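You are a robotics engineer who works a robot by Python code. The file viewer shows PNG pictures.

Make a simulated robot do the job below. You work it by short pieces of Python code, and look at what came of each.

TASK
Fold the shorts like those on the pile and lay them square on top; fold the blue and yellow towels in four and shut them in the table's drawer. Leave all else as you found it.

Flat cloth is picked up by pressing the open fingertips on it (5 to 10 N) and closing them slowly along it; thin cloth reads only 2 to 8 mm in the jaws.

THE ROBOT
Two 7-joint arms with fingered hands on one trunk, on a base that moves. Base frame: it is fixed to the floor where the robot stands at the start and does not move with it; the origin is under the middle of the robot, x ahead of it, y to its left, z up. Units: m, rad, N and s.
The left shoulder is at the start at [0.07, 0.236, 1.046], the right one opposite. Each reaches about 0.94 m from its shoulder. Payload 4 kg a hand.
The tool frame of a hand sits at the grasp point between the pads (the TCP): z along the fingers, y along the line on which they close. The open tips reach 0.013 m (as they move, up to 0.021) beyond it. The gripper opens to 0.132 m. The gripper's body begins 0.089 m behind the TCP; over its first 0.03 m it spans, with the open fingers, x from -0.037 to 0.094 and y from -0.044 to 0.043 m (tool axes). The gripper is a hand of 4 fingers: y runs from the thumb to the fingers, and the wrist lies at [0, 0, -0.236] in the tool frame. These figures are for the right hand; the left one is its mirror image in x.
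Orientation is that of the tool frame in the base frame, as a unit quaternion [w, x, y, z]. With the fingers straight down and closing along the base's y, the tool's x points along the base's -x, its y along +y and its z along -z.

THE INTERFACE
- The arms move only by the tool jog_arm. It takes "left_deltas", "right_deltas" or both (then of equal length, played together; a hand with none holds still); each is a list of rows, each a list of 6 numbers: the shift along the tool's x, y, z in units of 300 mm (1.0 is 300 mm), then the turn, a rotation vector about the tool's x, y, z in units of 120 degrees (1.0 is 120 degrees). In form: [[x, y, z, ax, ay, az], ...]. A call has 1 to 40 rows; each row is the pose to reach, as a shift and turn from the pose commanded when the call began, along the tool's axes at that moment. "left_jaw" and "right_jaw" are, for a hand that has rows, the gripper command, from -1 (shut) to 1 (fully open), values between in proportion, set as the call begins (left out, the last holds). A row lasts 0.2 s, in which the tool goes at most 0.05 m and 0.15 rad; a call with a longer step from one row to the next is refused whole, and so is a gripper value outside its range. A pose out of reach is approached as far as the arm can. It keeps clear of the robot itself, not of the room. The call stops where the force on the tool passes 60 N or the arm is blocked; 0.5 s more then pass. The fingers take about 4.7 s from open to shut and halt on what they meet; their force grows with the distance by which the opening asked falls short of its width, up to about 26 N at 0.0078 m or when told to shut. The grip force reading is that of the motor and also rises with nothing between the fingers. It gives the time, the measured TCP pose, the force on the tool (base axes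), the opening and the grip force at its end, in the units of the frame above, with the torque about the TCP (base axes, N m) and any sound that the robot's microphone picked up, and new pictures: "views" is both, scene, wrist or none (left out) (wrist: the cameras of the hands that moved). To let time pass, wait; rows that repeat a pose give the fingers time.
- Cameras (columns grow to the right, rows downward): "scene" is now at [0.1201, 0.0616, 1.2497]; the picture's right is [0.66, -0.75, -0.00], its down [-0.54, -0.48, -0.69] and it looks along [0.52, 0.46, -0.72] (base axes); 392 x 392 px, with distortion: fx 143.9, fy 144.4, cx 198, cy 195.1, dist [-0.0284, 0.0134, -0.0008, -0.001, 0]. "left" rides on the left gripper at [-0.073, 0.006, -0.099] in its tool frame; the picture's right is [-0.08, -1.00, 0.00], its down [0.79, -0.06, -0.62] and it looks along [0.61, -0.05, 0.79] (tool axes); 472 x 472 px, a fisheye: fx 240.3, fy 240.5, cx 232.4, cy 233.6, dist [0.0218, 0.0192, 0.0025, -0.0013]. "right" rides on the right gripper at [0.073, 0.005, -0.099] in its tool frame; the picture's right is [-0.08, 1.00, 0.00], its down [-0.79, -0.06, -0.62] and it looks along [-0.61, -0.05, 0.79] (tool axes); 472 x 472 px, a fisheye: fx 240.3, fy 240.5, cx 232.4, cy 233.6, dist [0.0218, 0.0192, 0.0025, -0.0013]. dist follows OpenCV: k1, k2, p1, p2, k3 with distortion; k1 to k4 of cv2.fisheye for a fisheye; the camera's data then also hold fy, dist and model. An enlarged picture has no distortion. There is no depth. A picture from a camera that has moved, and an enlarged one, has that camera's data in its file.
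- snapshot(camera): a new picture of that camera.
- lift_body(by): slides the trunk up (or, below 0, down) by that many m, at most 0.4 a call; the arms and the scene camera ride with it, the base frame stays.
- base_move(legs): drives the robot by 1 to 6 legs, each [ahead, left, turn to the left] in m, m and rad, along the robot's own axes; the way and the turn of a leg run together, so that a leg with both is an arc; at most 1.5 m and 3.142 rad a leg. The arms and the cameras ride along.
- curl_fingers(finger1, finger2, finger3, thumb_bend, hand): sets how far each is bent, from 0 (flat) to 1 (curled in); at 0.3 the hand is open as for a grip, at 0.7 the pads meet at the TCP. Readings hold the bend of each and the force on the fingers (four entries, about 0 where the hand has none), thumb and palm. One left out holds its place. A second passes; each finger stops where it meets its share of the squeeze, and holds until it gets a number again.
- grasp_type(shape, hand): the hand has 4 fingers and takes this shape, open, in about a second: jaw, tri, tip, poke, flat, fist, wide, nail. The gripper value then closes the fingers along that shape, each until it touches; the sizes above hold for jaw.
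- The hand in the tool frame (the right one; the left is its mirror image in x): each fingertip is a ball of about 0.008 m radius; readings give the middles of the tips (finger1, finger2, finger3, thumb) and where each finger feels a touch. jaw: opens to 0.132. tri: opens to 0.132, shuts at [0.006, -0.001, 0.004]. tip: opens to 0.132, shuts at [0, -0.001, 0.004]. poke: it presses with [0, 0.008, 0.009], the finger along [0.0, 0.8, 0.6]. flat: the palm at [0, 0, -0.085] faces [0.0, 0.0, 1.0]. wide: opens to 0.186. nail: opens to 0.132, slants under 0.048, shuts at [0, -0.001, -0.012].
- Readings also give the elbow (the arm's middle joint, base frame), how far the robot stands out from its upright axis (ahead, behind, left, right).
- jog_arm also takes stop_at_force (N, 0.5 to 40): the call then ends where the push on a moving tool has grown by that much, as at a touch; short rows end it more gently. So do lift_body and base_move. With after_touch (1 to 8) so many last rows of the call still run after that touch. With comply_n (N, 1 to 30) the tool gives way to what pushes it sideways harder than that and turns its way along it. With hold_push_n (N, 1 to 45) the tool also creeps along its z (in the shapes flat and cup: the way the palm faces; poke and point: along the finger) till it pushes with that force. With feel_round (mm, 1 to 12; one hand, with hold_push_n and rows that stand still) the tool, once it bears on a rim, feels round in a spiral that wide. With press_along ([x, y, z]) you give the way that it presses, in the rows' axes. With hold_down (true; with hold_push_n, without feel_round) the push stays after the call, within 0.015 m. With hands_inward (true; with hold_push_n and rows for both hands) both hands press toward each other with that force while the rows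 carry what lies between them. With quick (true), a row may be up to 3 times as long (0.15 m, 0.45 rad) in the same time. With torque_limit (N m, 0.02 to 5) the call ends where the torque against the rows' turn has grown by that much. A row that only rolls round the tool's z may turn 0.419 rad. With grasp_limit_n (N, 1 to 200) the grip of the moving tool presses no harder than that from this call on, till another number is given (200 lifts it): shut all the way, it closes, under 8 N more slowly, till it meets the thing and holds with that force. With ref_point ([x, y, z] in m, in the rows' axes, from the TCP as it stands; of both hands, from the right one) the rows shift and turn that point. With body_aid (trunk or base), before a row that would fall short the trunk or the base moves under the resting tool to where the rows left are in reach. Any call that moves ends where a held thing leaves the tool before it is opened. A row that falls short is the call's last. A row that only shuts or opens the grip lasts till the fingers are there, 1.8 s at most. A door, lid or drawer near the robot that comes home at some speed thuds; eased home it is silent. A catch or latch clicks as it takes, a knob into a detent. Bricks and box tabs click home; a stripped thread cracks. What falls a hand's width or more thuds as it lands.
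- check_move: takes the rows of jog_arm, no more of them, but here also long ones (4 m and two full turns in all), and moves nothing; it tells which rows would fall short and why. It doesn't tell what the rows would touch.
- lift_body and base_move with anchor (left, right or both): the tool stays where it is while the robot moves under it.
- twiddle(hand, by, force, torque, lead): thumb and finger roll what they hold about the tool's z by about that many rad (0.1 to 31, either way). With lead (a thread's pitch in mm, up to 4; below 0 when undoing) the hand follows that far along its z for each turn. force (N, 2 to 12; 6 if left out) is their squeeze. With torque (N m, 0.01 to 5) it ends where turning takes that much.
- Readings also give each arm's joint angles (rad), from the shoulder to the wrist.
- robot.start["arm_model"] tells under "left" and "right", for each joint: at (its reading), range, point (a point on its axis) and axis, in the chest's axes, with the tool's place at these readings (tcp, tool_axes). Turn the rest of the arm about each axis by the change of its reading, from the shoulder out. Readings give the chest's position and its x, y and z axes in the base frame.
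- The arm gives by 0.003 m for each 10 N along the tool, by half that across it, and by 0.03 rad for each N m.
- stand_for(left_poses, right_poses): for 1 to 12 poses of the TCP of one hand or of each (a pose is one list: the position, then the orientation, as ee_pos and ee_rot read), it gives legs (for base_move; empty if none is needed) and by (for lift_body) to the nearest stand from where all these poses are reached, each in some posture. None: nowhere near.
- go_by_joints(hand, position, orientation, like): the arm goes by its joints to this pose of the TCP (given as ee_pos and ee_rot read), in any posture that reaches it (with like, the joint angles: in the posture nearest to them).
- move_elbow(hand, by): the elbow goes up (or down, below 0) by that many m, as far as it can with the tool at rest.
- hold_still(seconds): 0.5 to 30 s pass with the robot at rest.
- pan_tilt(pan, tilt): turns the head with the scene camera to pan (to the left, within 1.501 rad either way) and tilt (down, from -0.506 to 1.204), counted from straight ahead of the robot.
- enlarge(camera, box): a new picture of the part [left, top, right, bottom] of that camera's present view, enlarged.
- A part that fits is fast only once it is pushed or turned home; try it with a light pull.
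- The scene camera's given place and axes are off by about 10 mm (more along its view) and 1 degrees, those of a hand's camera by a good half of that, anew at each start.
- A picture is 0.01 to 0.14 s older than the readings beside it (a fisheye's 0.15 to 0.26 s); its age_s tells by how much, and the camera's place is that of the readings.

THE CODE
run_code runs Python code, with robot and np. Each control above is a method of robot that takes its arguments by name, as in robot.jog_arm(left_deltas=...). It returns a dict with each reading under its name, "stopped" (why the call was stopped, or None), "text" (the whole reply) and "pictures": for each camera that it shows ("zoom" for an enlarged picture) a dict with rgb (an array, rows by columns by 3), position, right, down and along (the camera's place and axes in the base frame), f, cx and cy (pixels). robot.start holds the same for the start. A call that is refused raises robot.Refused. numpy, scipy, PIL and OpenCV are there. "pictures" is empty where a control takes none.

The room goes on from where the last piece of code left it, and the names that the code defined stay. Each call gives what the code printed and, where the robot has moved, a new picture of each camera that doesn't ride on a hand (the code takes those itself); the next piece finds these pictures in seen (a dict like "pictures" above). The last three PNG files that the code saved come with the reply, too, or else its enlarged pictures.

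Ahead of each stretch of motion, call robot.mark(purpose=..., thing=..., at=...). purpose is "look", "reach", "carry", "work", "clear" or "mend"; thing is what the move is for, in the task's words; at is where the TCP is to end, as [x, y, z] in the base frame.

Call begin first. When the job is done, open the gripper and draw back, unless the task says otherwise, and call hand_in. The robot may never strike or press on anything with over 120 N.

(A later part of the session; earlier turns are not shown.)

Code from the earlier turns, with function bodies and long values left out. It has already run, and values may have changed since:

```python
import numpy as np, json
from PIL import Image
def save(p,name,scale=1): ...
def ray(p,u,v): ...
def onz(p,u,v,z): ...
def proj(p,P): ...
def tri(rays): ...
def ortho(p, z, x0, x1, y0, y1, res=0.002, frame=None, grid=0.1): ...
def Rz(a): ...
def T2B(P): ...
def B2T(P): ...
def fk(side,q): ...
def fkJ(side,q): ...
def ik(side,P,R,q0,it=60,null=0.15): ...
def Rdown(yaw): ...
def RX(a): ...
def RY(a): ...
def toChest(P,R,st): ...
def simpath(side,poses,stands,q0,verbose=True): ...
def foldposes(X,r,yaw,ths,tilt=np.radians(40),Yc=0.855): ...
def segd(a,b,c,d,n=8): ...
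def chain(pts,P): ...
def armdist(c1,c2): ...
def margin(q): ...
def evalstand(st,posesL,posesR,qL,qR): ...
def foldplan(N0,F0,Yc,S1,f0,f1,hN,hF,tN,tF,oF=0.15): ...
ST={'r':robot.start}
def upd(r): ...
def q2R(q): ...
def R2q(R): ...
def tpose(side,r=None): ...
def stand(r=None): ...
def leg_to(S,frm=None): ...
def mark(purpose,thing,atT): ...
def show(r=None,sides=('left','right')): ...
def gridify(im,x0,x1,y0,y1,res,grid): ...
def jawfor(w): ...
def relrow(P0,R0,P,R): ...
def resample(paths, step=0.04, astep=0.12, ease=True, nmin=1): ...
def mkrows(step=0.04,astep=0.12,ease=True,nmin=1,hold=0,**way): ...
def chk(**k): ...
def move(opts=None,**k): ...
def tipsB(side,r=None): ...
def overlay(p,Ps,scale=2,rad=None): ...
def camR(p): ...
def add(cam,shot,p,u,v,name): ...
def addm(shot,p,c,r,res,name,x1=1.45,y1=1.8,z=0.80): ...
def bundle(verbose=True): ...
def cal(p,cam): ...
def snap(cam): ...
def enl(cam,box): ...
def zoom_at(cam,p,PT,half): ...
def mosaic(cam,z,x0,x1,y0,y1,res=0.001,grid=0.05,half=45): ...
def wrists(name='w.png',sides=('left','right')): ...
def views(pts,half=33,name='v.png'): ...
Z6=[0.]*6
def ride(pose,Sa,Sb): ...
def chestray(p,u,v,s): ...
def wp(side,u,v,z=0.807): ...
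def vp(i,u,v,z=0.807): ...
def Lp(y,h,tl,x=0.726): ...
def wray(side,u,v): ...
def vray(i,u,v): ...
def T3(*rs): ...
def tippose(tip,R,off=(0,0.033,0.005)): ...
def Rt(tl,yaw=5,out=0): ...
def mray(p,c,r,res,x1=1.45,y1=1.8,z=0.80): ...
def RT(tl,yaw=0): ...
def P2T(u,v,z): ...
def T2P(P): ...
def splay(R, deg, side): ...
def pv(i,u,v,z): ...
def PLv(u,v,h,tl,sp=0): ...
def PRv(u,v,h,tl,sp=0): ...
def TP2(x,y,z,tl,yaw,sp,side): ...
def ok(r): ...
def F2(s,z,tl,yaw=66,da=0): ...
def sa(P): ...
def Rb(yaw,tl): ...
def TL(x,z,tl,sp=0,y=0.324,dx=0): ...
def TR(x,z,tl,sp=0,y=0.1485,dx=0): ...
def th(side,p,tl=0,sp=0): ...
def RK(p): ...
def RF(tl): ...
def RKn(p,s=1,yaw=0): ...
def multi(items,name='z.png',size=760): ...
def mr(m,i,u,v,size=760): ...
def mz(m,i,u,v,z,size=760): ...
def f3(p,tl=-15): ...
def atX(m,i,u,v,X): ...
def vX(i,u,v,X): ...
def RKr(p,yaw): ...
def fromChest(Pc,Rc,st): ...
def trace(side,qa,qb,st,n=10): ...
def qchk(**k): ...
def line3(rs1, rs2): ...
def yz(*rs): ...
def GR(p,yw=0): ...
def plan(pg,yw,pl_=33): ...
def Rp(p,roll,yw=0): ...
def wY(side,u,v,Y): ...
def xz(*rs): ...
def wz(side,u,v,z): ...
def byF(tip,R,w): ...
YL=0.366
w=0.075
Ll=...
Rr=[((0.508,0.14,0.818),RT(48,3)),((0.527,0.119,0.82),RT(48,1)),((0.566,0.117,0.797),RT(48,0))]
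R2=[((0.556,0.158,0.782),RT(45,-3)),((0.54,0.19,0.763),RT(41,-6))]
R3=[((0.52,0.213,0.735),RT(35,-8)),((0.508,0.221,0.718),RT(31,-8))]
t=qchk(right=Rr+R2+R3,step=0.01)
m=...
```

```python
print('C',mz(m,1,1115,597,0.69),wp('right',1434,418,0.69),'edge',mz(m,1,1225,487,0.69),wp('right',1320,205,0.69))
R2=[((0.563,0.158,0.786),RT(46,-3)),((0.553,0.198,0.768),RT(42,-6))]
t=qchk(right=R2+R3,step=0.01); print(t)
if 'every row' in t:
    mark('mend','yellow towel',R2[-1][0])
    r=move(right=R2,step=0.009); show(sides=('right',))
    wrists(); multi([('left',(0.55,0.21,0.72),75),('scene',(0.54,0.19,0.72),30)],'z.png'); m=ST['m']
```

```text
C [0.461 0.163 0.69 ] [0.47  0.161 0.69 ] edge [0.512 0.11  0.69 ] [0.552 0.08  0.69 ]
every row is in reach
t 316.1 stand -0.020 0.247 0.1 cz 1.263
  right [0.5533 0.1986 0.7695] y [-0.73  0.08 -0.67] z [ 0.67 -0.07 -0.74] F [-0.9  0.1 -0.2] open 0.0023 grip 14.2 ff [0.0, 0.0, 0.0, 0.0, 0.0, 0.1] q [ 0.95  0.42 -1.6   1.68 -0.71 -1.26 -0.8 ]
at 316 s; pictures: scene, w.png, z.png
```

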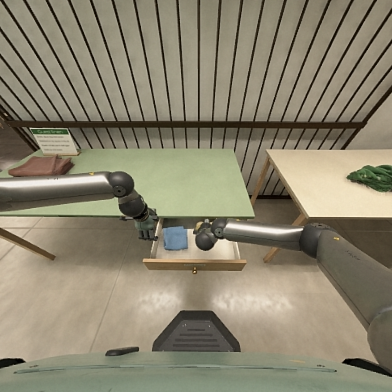

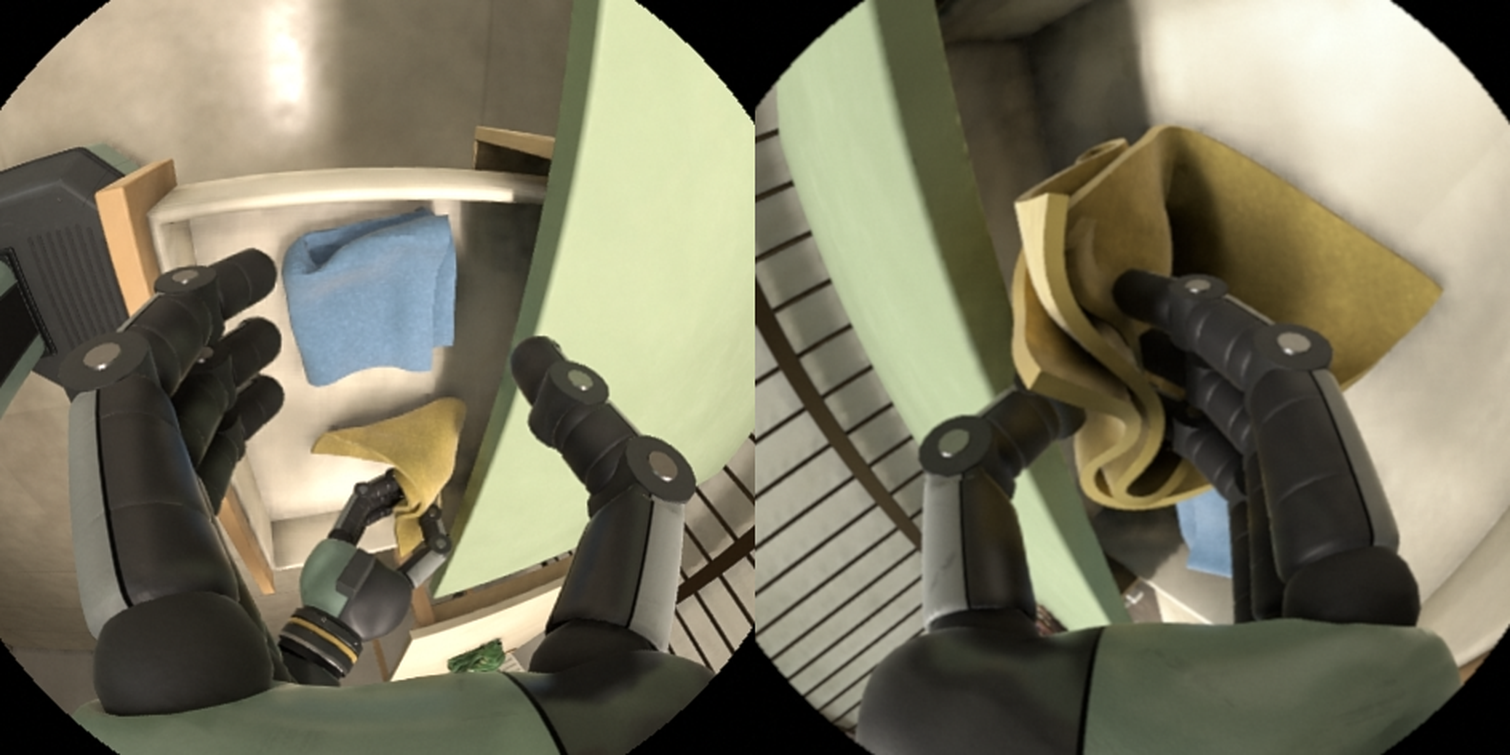

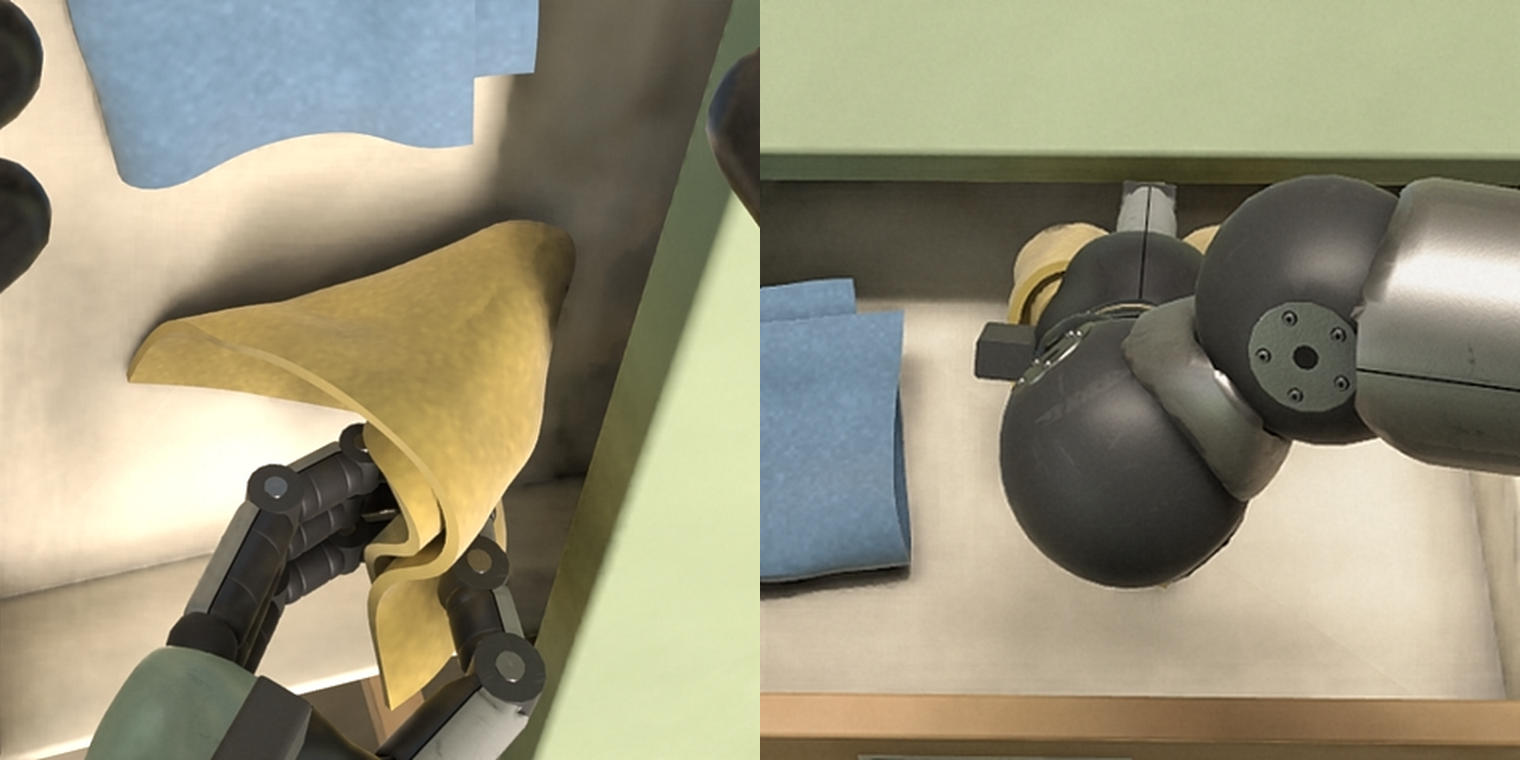

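```python
print('C',wp('right',1443,291,0.69),mz(m,0,129,380,0.69),T3(wray('right',1443,291),mr(m,0,129,380)))
print('right edge',wp('right',1300,195,0.69),wp('right',1185,130,0.695),'near edge',wp('right',1400,345,0.69),wp('right',1350,385,0.692))
print('left view: edge',mz(m,0,355,410,0.69),'heel',mz(m,0,165,322,0.695),'S',mz(m,0,545,228,0.71))
```

```text
C [0.468 0.184 0.69 ] [0.465 0.183 0.69 ] (array([0.4662, 0.1838, 0.6909]), [0.0015, 0.0015])
right edge [0.527 0.156 0.69 ] [0.576 0.128 0.695] near edge [0.48  0.211 0.69 ] [0.497 0.236 0.692]
left view: edge [0.557 0.137 0.69 ] heel [0.48  0.217 0.695] S [0.615 0.249 0.71 ]
at 316 s; pictures: none, as the robot has not moved
```

```python
R3=[((0.541,0.218,0.752),RT(38,-14)),((0.527,0.229,0.733),RT(33,-21)),((0.519,0.232,0.721),RT(30,-24))]
t=qchk(right=R3,step=0.008,astep=0.04); print(t)
if 'every row' in t:
    mark('carry','yellow towel',R3[-1][0])
    r=move(right=R3,step=0.008,astep=0.04); show(sides=('right',))
    wrists(); multi([('left',(0.55,0.23,0.71),75),('right',(0.53,0.2,0.70),130)],'z.png'); m=ST['m']
```

```text
every row is in reach
t 319.2 stand -0.020 0.247 0.1 cz 1.263
  right [0.5185 0.2325 0.7205] y [-0.79  0.35 -0.5 ] z [ 0.45 -0.2  -0.87] F [-0.2  0.1  0.2] open 0.0017 grip 13.9 ff [0.1, 0.0, 0.0, 0.1, 0.0, 0.1] q [ 0.61  0.16 -1.11  1.4  -0.95 -1.46 -0.75]
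at 319 s; pictures: scene, w.png, z.png
```

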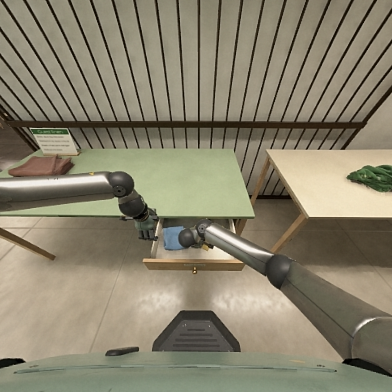

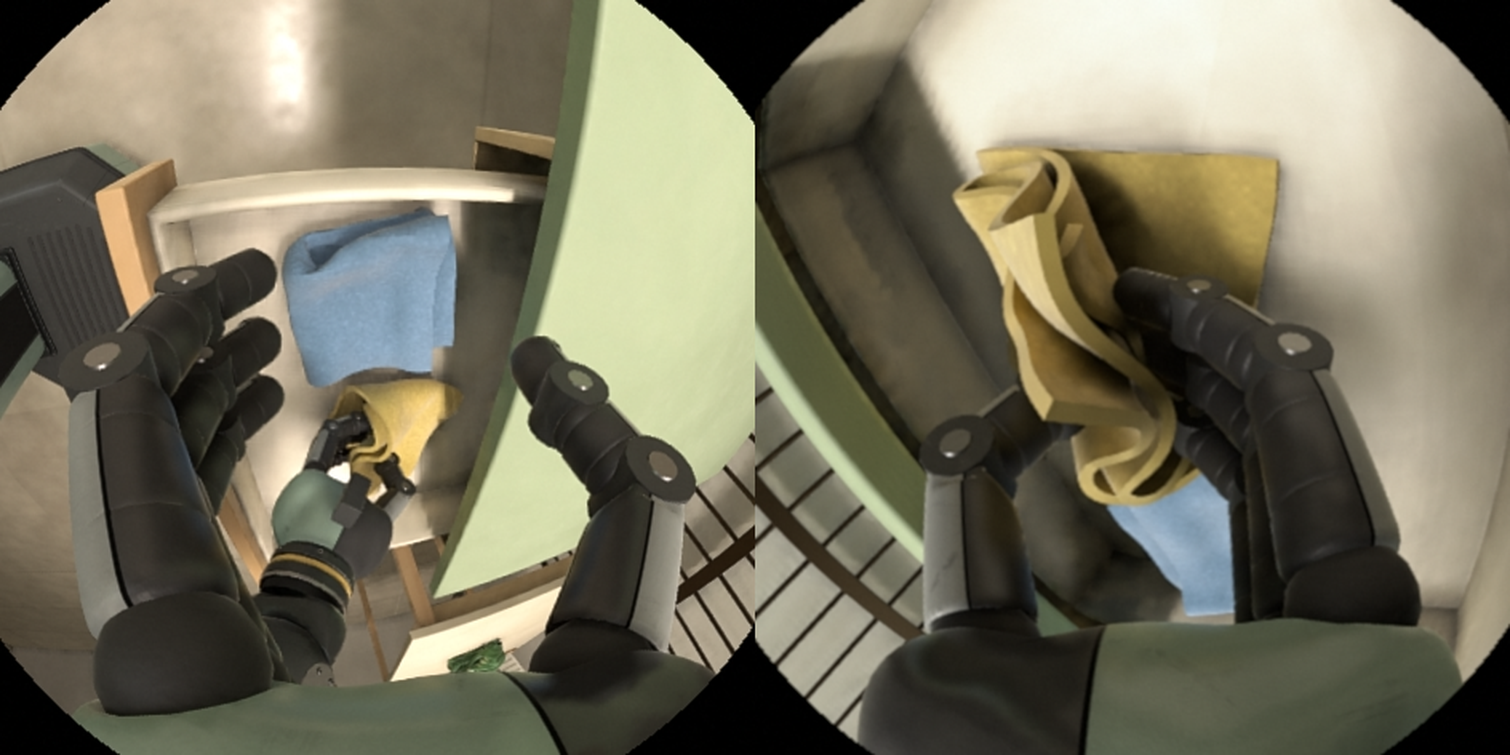

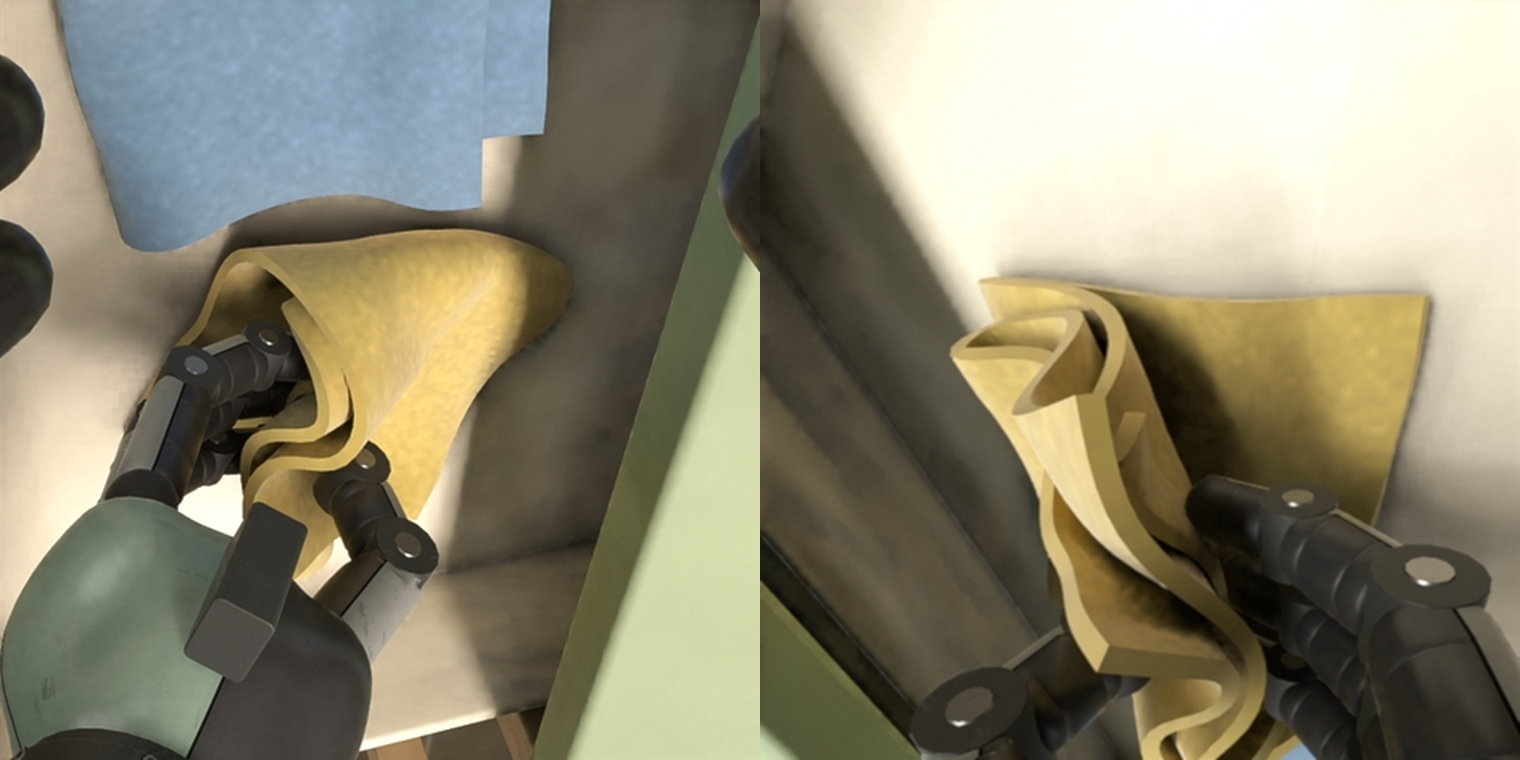

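```python
C=wp('right',1278,160,0.691); F=wp('right',980,152,0.696); print('C',C,'F',F,np.linalg.norm(C-F),np.degrees(np.arctan2(*(F-C)[[1,0]])))
P,R=tpose('right'); u=np.array([np.cos(np.radians(-24)),np.sin(np.radians(-24)),0]); v=np.array([-u[1],u[0],0])
def loc(p): return np.array([(p-P)@u,(p-P)@v,p[2]]).round(3)
print('C',loc(C),'F',loc(F),'Q12 fold',loc(wp('right',955,192,0.715)),'near edge',loc(wp('right',1258,300,0.691)))
print('S',loc(mz(m,0,572,280,0.705)),'outer near',loc(mz(m,0,235,258,0.71)),mz(m,0,235,258,0.71),'far edge mid',loc(mz(m,0,460,420,0.705)),loc(mz(m,0,430,500,0.705)))
print(np.round(ST['r']['right_fingertips'],3))
```

```text
C [0.461 0.19  0.691] F [0.564 0.136 0.696] 0.11640446726822809 -27.66675729228438
C [-0.035 -0.062  0.691] F [ 0.081 -0.07   0.696] Q12 fold [ 0.078 -0.057  0.715] near edge [-0.033 -0.016  0.691]
S [0.09  0.057 0.705] outer near [-0.037  0.042  0.71 ] [0.502 0.286 0.71 ] far edge mid [ 0.086 -0.018  0.705] [ 0.099 -0.065  0.705]
[[ 0.024  0.003  0.006]
 [-0.     0.009  0.007]
 [-0.023  0.003  0.004]
 [-0.    -0.016  0.004]]
at 319 s; pictures: none, as the robot has not moved
```

```python
PR,RR=tpose('right')
f0=PR+RR@np.array([0,0.009,0.005]); print(f0)
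op=[]
n=12
for k in range(1,n+1):
    s=k/n; w=0.002+0.043*min(1,k/8)
    op.append(byF(f0+np.array([-0.052*s,0.012*s,-0.006*min(1,2*s)]),RT(30-11*s,-24),w))
for i in (0,3,7,11): print(op[i][0].round(3),(op[i][0]+op[i][1]@np.array([0,-(0.001+0.0215*min(1,(i+1)/8))-0.0095,0.004])).round(3))
rows=[relrow(PR,RR,P,R) for P,R in op]
t=robot.check_move(right_deltas=rows)['text'].split('\n')[0]; print(t)
if 'every row' in t:
    mark('clear','yellow towel',op[-1][0])
    r=upd(robot.jog_arm(right_deltas=rows,right_jaw=jawfor(0.045))); show(sides=('right',))
    wrists(); multi([('left',(0.55,0.23,0.71),75),('right',(0.53,0.2,0.70),130)],'z.png'); m=ST['m']
```

```text
[0.51360832 0.23465757 0.71168233]
[0.517 0.232 0.721] [0.529 0.227 0.724]
[0.511 0.232 0.721] [0.53  0.224 0.727]
[0.503 0.232 0.722] [0.532 0.219 0.731]
[0.487 0.235 0.721] [0.516 0.223 0.727]
every row is in reach
t 322.1 stand -0.020 0.247 0.1 cz 1.263
  right [0.4872 0.2343 0.7205] y [-0.87  0.38 -0.32] z [ 0.29 -0.13 -0.95] F [-0.1  0.3  1. ] open 0.0454 grip 0.1 ff [0.0, 0.1, 0.1, 0.1, 0.0, 0.1] q [ 0.43  0.06 -0.73  1.42 -1.19 -1.54 -0.84]
at 322 s; pictures: scene, w.png, z.png
```

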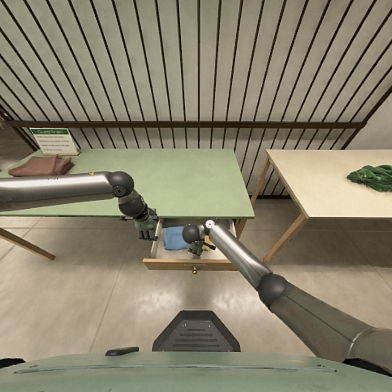

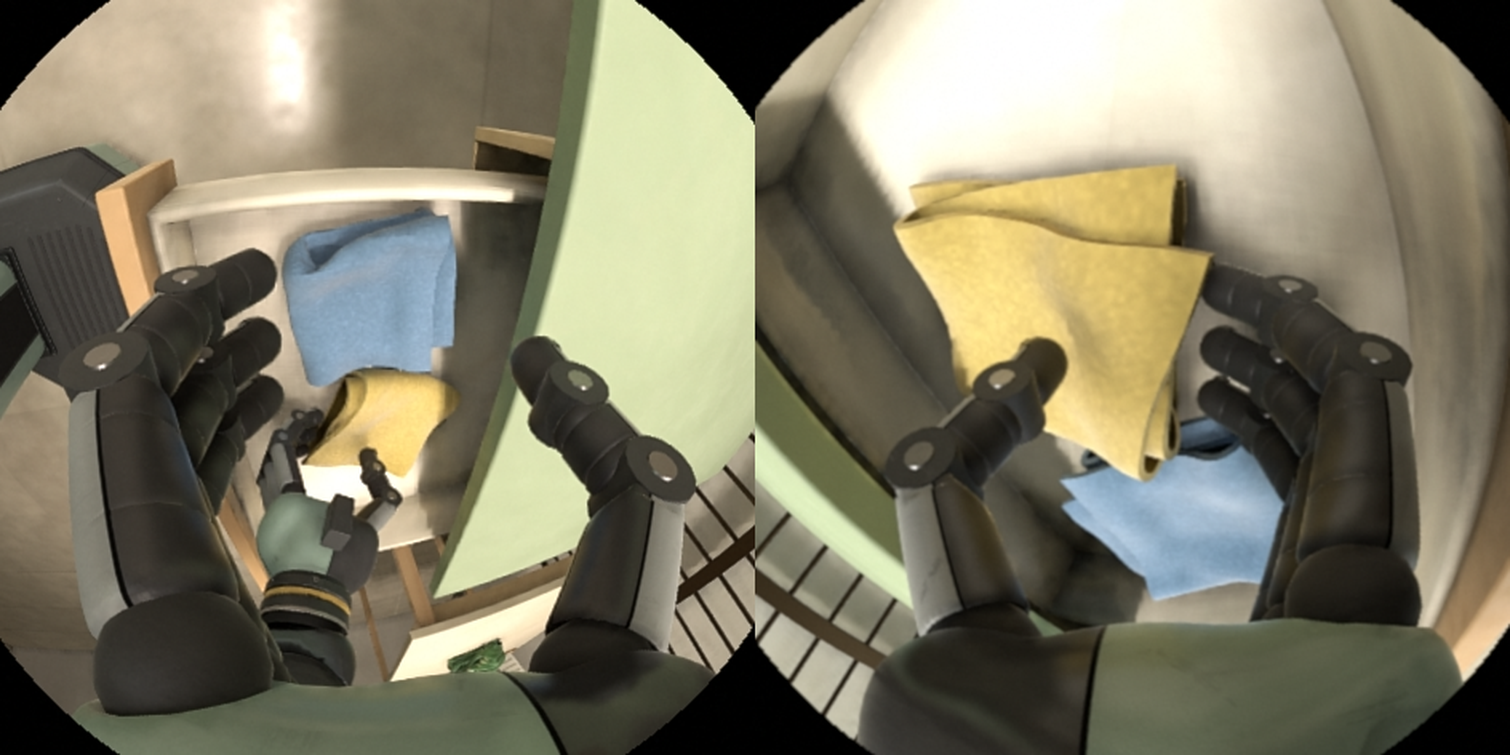

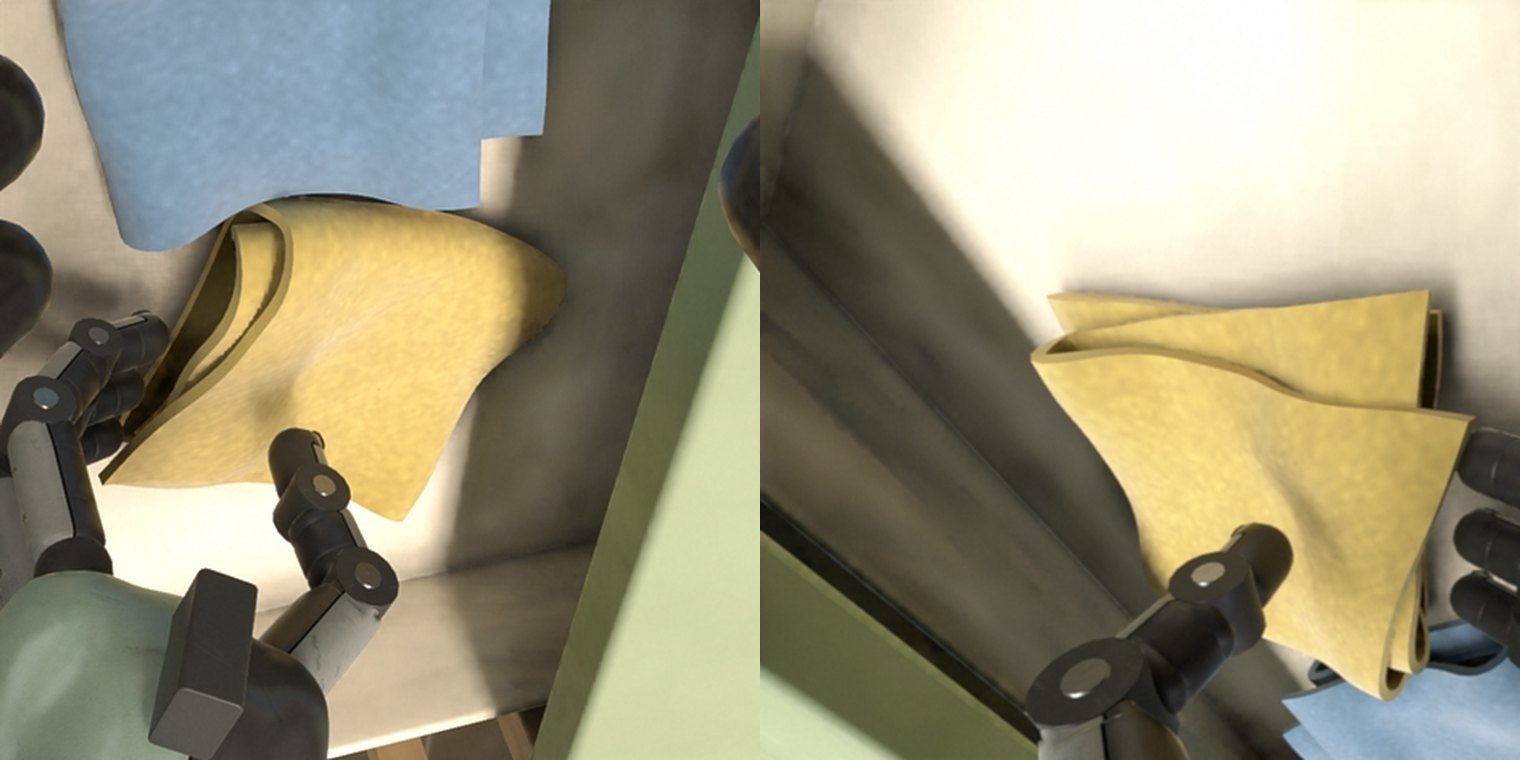

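```python
multi([('right',(0.545,0.305,0.70),45),('right',(0.585,0.305,0.695),25)],'z.png'); m=ST['m']
Image.fromarray((np.clip((np.array(Image.open('z.png'))/255.)**0.55,0,1)*255).astype(np.uint8)).save('z.png')
```

```text
at 322 s; pictures: z.png
```

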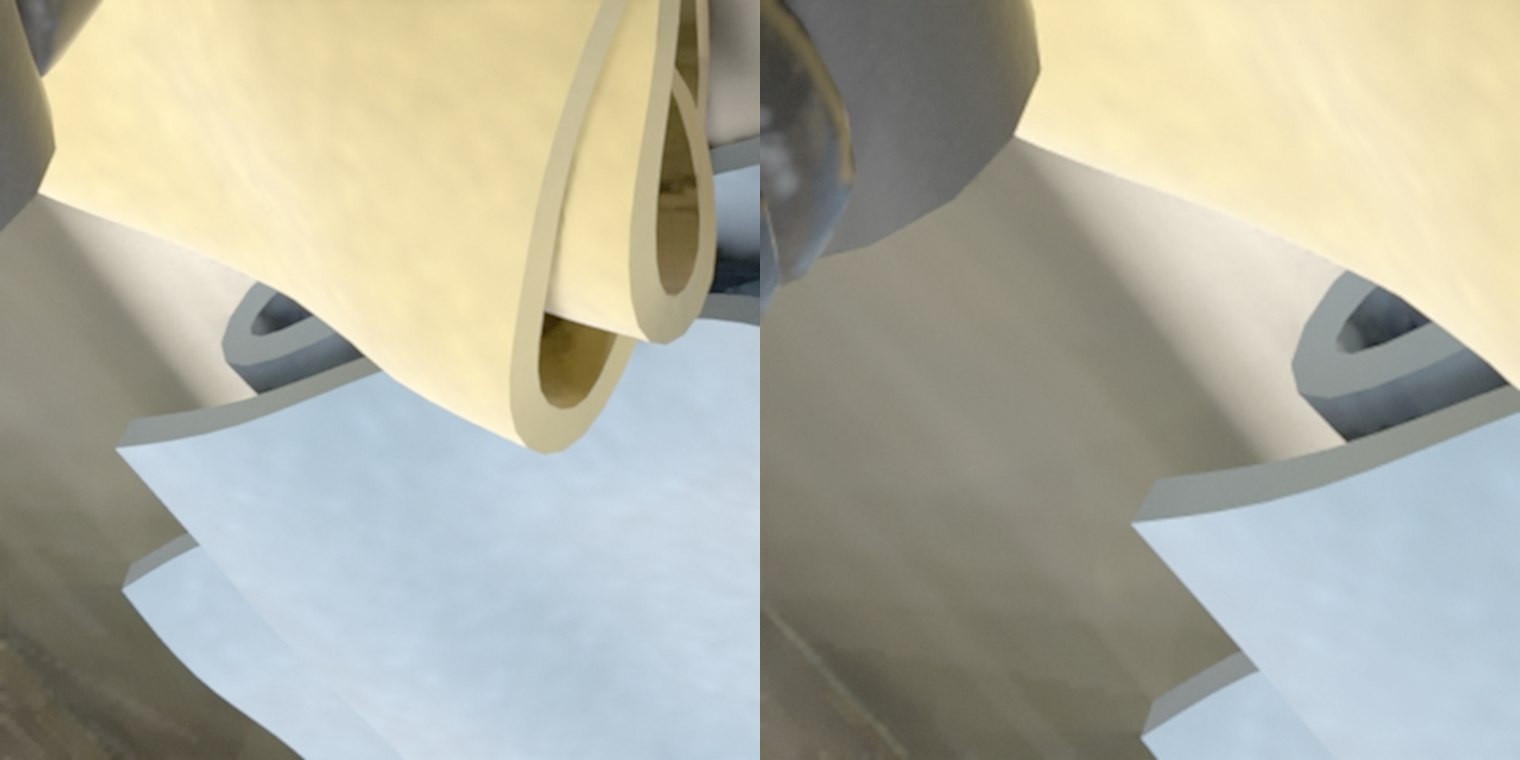

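```python
multi([('right',(0.52,0.30,0.70),60),('left',(0.55,0.38,0.70),70)],'z2.png'); mm=ST['m']
Image.fromarray((np.clip((np.array(Image.open('z2.png'))/255.)**0.6,0,1)*255).astype(np.uint8)).save('z2.png')
print('loop end',mz(m,0,224,345,0.695),'top corner',mz(m,0,118,447,0.703),'2nd corner',mz(m,0,123,589,0.697))
PR,RR=tpose('right'); f0=PR+RR@np.array([0,0.031,0.005])
Rr=[byF(f0+[-0.006,0.001,0.003],RT(17,-24),0.045),byF(f0+[-0.008,0.0,0.025],RT(15,-22),0.045),((0.487,0.222,0.772),RT(15,-14)),((0.495,0.185,0.785),RT(18,-4))]
t=qchk(right=Rr,step=0.015,astep=0.07); print(t)
if 'every row' in t:
    mark('clear','yellow towel',Rr[-1][0])
    r=move(right=Rr,step=0.015,astep=0.07); show(sides=('right',))
    wrists(); multi([('scene',(0.53,0.30,0.70),36),('right',(0.53,0.30,0.70),55)],'z.png'); m=ST['m']
```

```text
loop end [0.571 0.305 0.695] top corner [0.588 0.313 0.703] 2nd corner [0.617 0.35  0.697]
every row is in reach
t 324.3 stand -0.020 0.247 0.1 cz 1.263
  right [0.4942 0.1854 0.785 ] y [-0.95  0.07 -0.31] z [ 0.31 -0.02 -0.95] F [-0.1  0.3  0.1] open 0.0454 grip 0.1 ff [0.1, 0.0, 0.1, 0.0, 0.0, 0.1] q [ 0.18 -0.07 -0.25  1.74 -1.16 -1.7  -1.68]
at 324 s; pictures: scene, z2.png, w.png, z.png
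```

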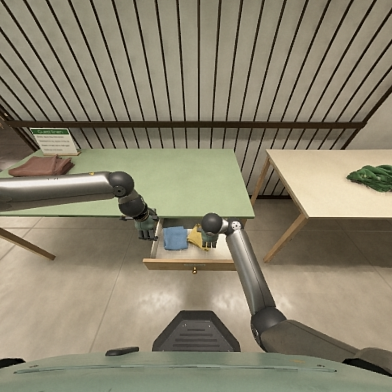

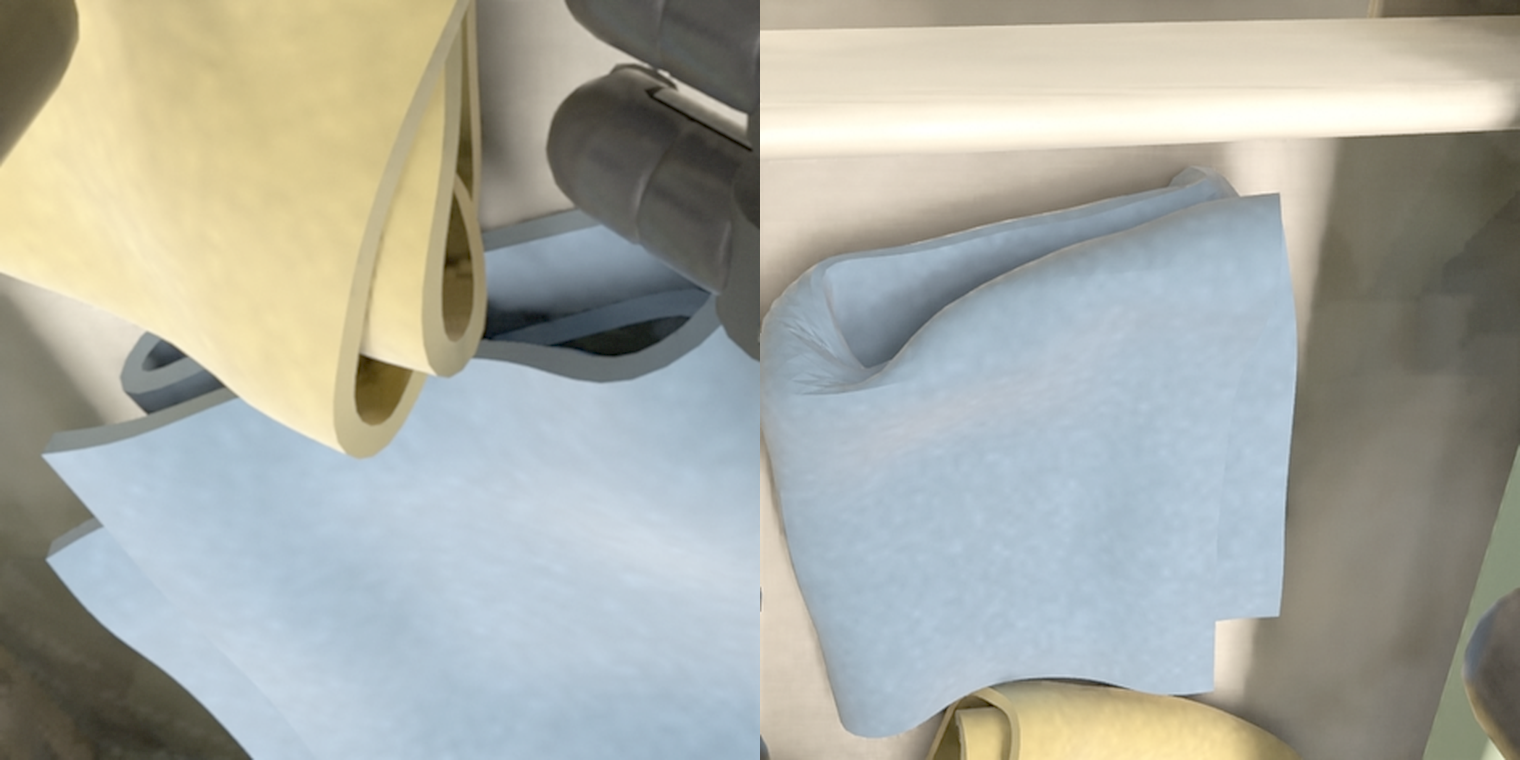

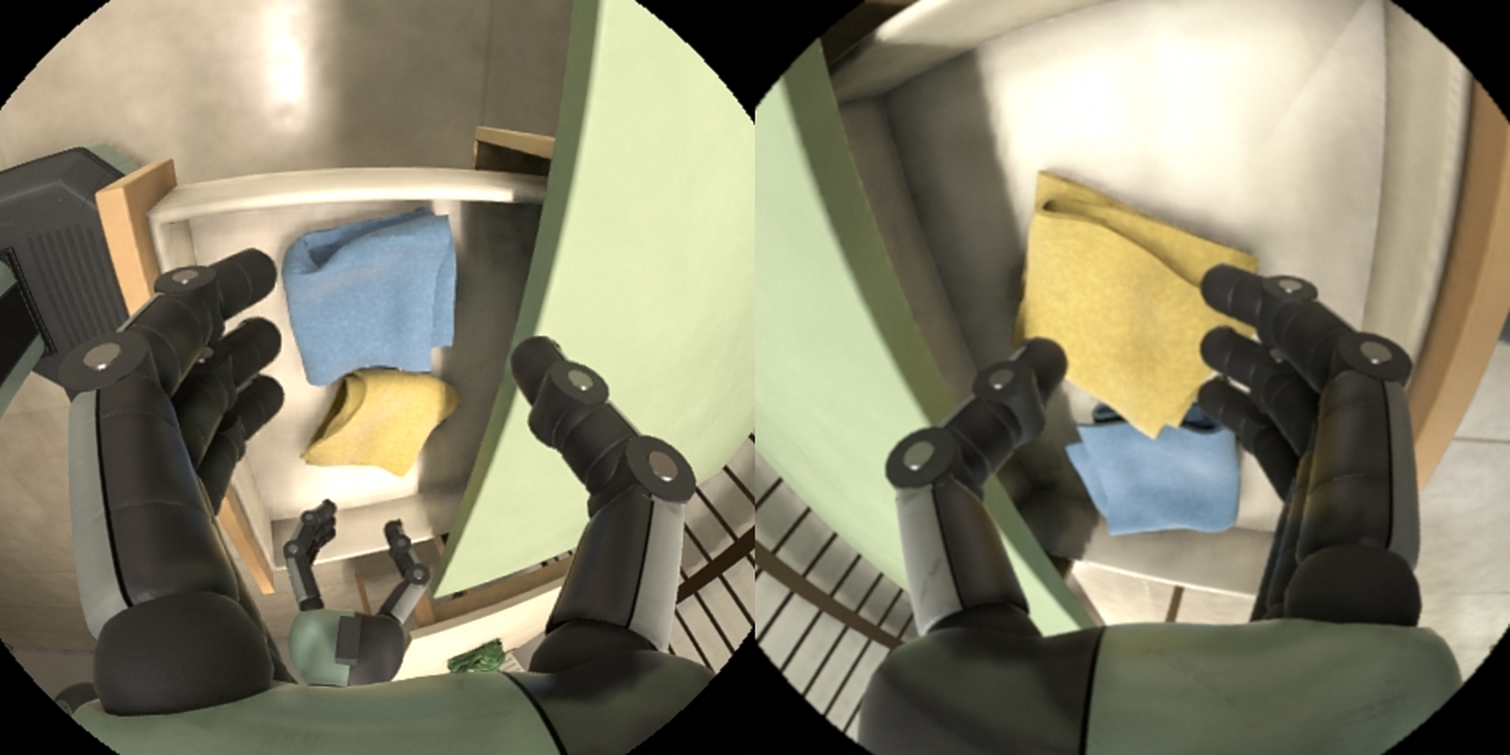

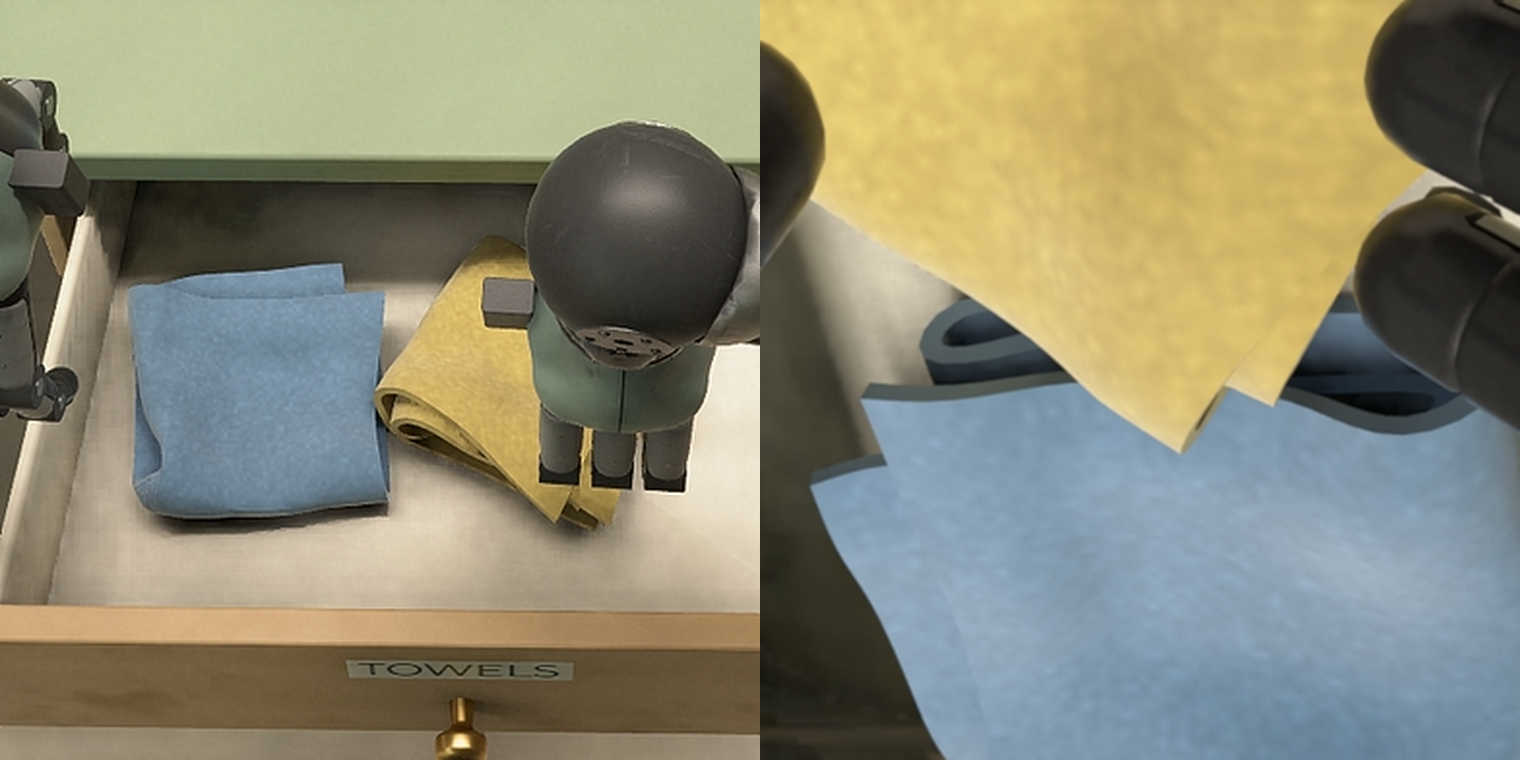

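```python
pr=[((0.51,0.21,0.765),RT(12,-14)),((0.524,0.226,0.74),RT(7,-24)),((0.525,0.227,0.722),RT(6,-24))]
dr=[((0.52,0.185,0.717),RT(6,-12)),((0.512,0.142,0.717),RT(6,0))]
print(qchk(right=pr+dr,step=0.012,astep=0.06))
print(B2T(ST['r']['right_elbow']))
print('yellow',[mz(m,0,u,v,0.705) for u,v in [(378,398),(490,238),(557,521),(612,523)]], wp('right',1040,172,0.695),wp('right',1257,258,0.70))
```

```text
every row is in reach
[0.14429017 0.04545312 0.9259    ]
yellow [array([0.519, 0.303, 0.705]), array([0.62 , 0.244, 0.705]), array([0.453, 0.209, 0.705]), array([0.452, 0.181, 0.705])] [0.568 0.13  0.695] [0.458 0.181 0.7  ]
at 324 s; pictures: scene
```

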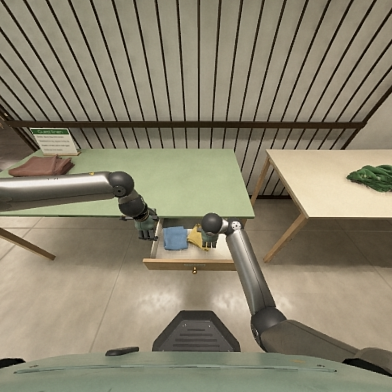

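```python
mark('carry','yellow towel',(0.512,0.145,0.717))
r=ok(move(right=pr,step=0.014,astep=0.07,opts=dict(right_jaw=jawfor(0.032)))); show(sides=('right',))
r=ok(upd(robot.jog_arm(right_deltas=[Z6]*5,hold_push_n=4))); show(sides=('right',))
z=tpose('right')[0][2]
if z<0.7235:
    dr=[((0.52,0.185,z),RT(6,-12)),((0.512,0.145,z),RT(6,0))]
    r=move(right=dr,step=0.012,astep=0.06,opts=dict(hold_push_n=4)); show(sides=('right',))
wrists(); multi([('scene',(0.53,0.27,0.70),40),('right',(0.53,0.30,0.70),50)],'z.png'); m=ST['m']
```

```text
t 326.7 stand -0.020 0.247 0.1 cz 1.263
  right [0.5254 0.2266 0.7223] y [-0.91  0.4  -0.11] z [ 0.1  -0.04 -0.99] F [0.1 0.2 0.7] open 0.031 grip 0.1 ff [0.0, 0.0, 0.0, 0.0, 0.1, 0.1] q [ 0.4  -0.11 -0.36  1.26 -0.89 -1.61 -1.46]
t 328.2 stand -0.020 0.247 0.1 cz 1.263
  right [0.5265 0.2272 0.7189] y [-0.91  0.4  -0.11] z [ 0.1  -0.04 -0.99] F [-0.3  0.   1.5] open 0.0317 grip 0.1 ff [0.0, 0.1, 0.0, 0.0, 0.0, 0.0] q [ 0.41 -0.1  -0.37  1.25 -0.88 -1.6  -1.46]
t 330.7 stand -0.020 0.247 0.1 cz 1.263
  right [0.5123 0.1444 0.7088] y [-0.99  0.   -0.1 ] z [ 0.1   0.   -0.99] F [0.4 0.4 0.2] open 0.0312 grip 0.0 ff [0.0, 0.0, 0.0, 0.1, 0.1, 0.0] q [ 0.32 -0.04 -0.12  1.35 -1.24 -1.58 -1.78]
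at 331 s; pictures: scene, w.png, z.png
```

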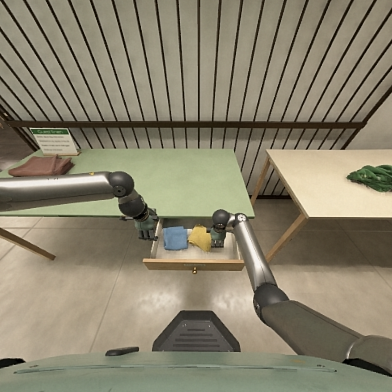

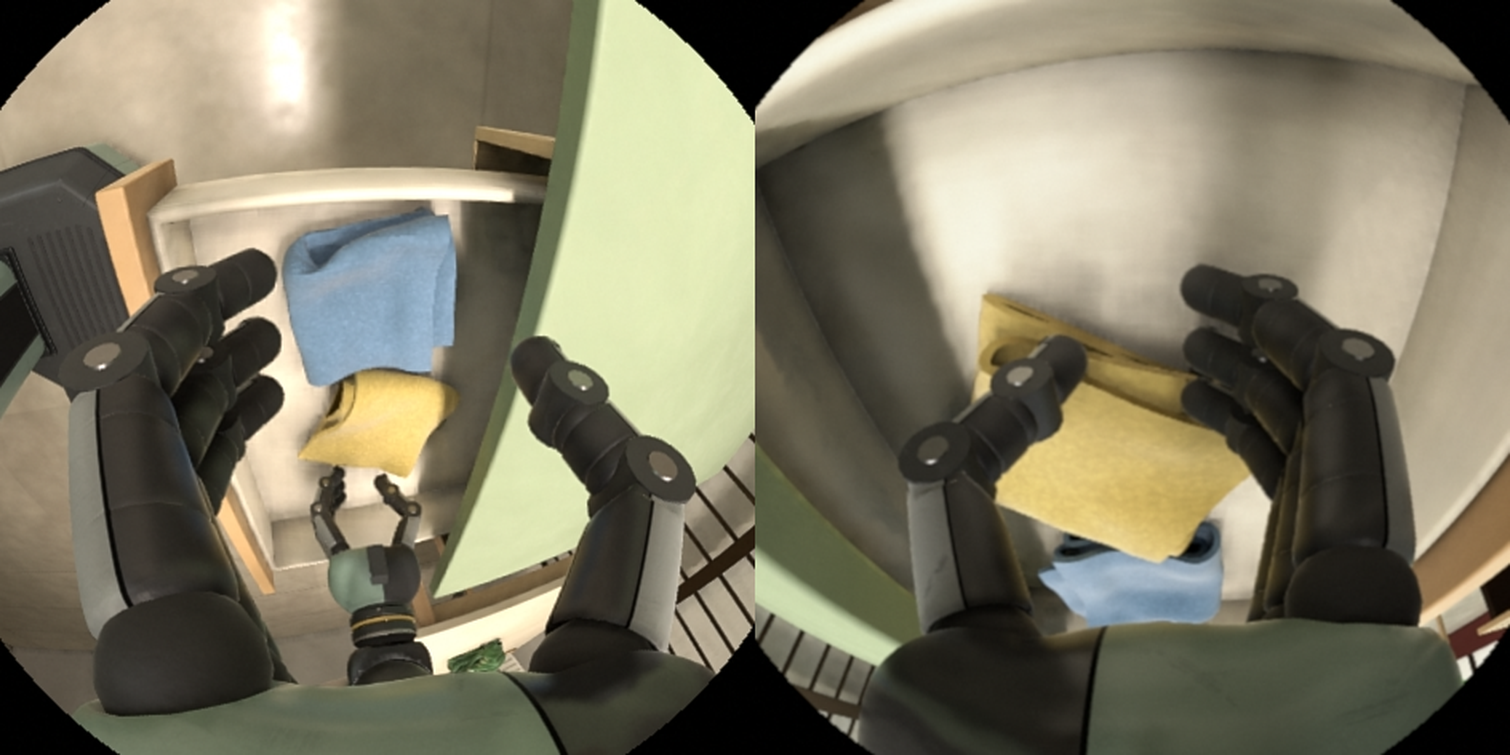

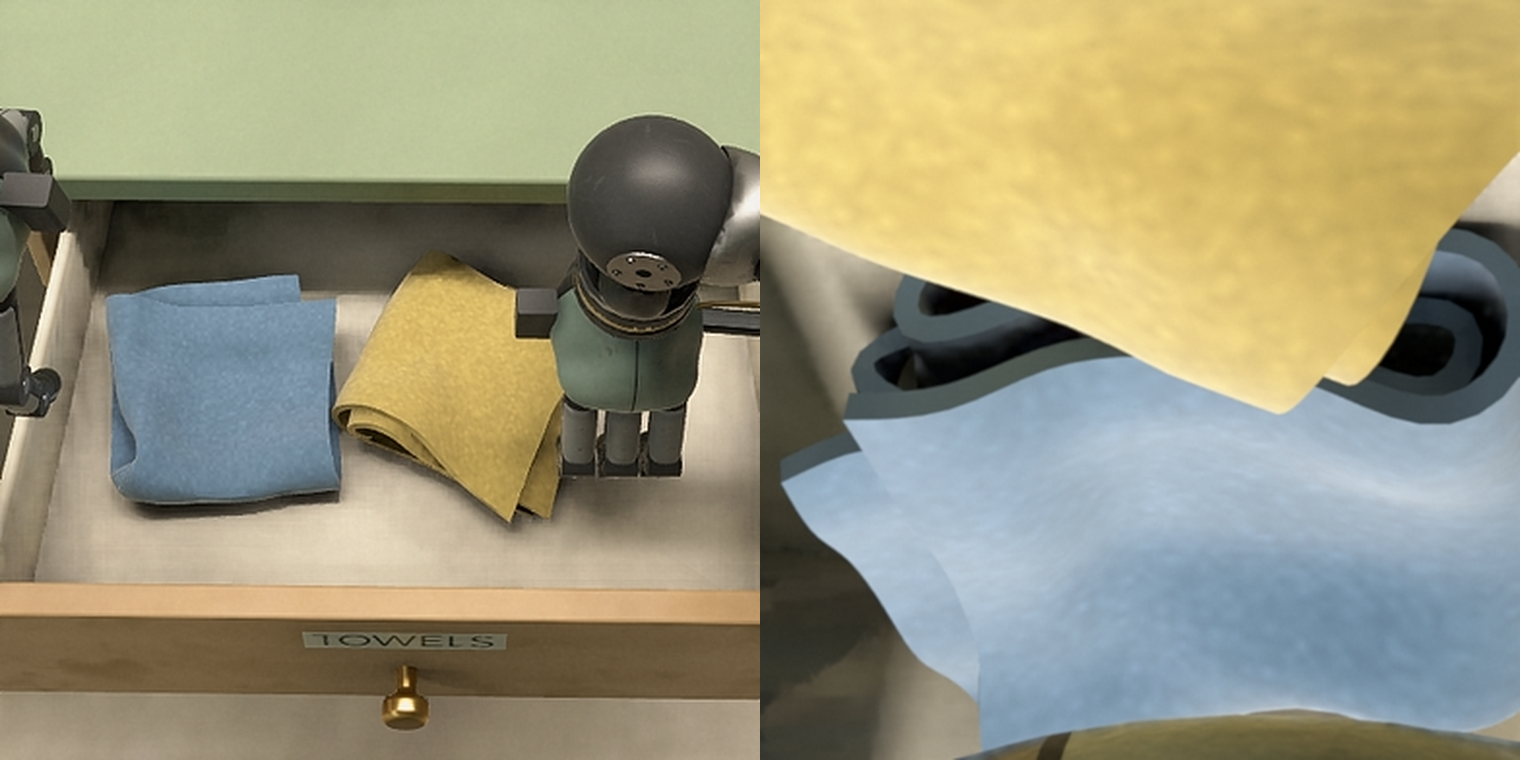

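```python
pr=[((0.513,0.152,0.728),RT(5,-2)),((0.52,0.19,0.735),RT(4,-14)),((0.524,0.222,0.728),RT(3,-24)),((0.525,0.226,0.718),RT(3,-24))]
t=qchk(right=pr+[((0.525,0.226,0.70),RT(3,-24))],step=0.014,astep=0.07); print(t)
if 'every row' in t:
    mark('mend','yellow towel',(0.525,0.226,0.71))
    r=ok(move(right=pr,step=0.014,astep=0.07)); show(sides=('right',))
    r=move(right=[((0.525,0.226,0.70),RT(3,-24))],step=0.0015,ease=False,opts=dict(stop_at_force=3)); show(sides=('right',))
    wrists(sides=('right',))
```

```text
every row is in reach
t 333.1 stand -0.020 0.247 0.1 cz 1.263
  right [0.5253 0.226  0.7183] y [-0.91  0.41 -0.05] z [ 0.04 -0.02 -1.  ] F [-0.1 -0.1  0.7] open 0.0312 grip 0.0 ff [0.0, 0.1, 0.1, 0.0, 0.1, 0.0] q [ 0.42 -0.14 -0.28  1.21 -0.9  -1.63 -1.51]
STOPPED: stopped in row 7 (right hand): the force on the tool changed by as much as was asked; the commanded pose now lies on the row's line, as far along as the tool got
t 335.0 stand -0.020 0.247 0.1 cz 1.263
  right [0.5252 0.2267 0.7119] y [-0.91  0.41 -0.05] z [ 0.04 -0.02 -1.  ] F [-0.7 -0.7  2.8] open 0.0314 grip 0.1 ff [0.0, 0.1, 0.0, 0.0, 0.1, 0.1] q [ 0.42 -0.13 -0.3   1.19 -0.89 -1.6  -1.51]
at 335 s; pictures: scene, w.png
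```

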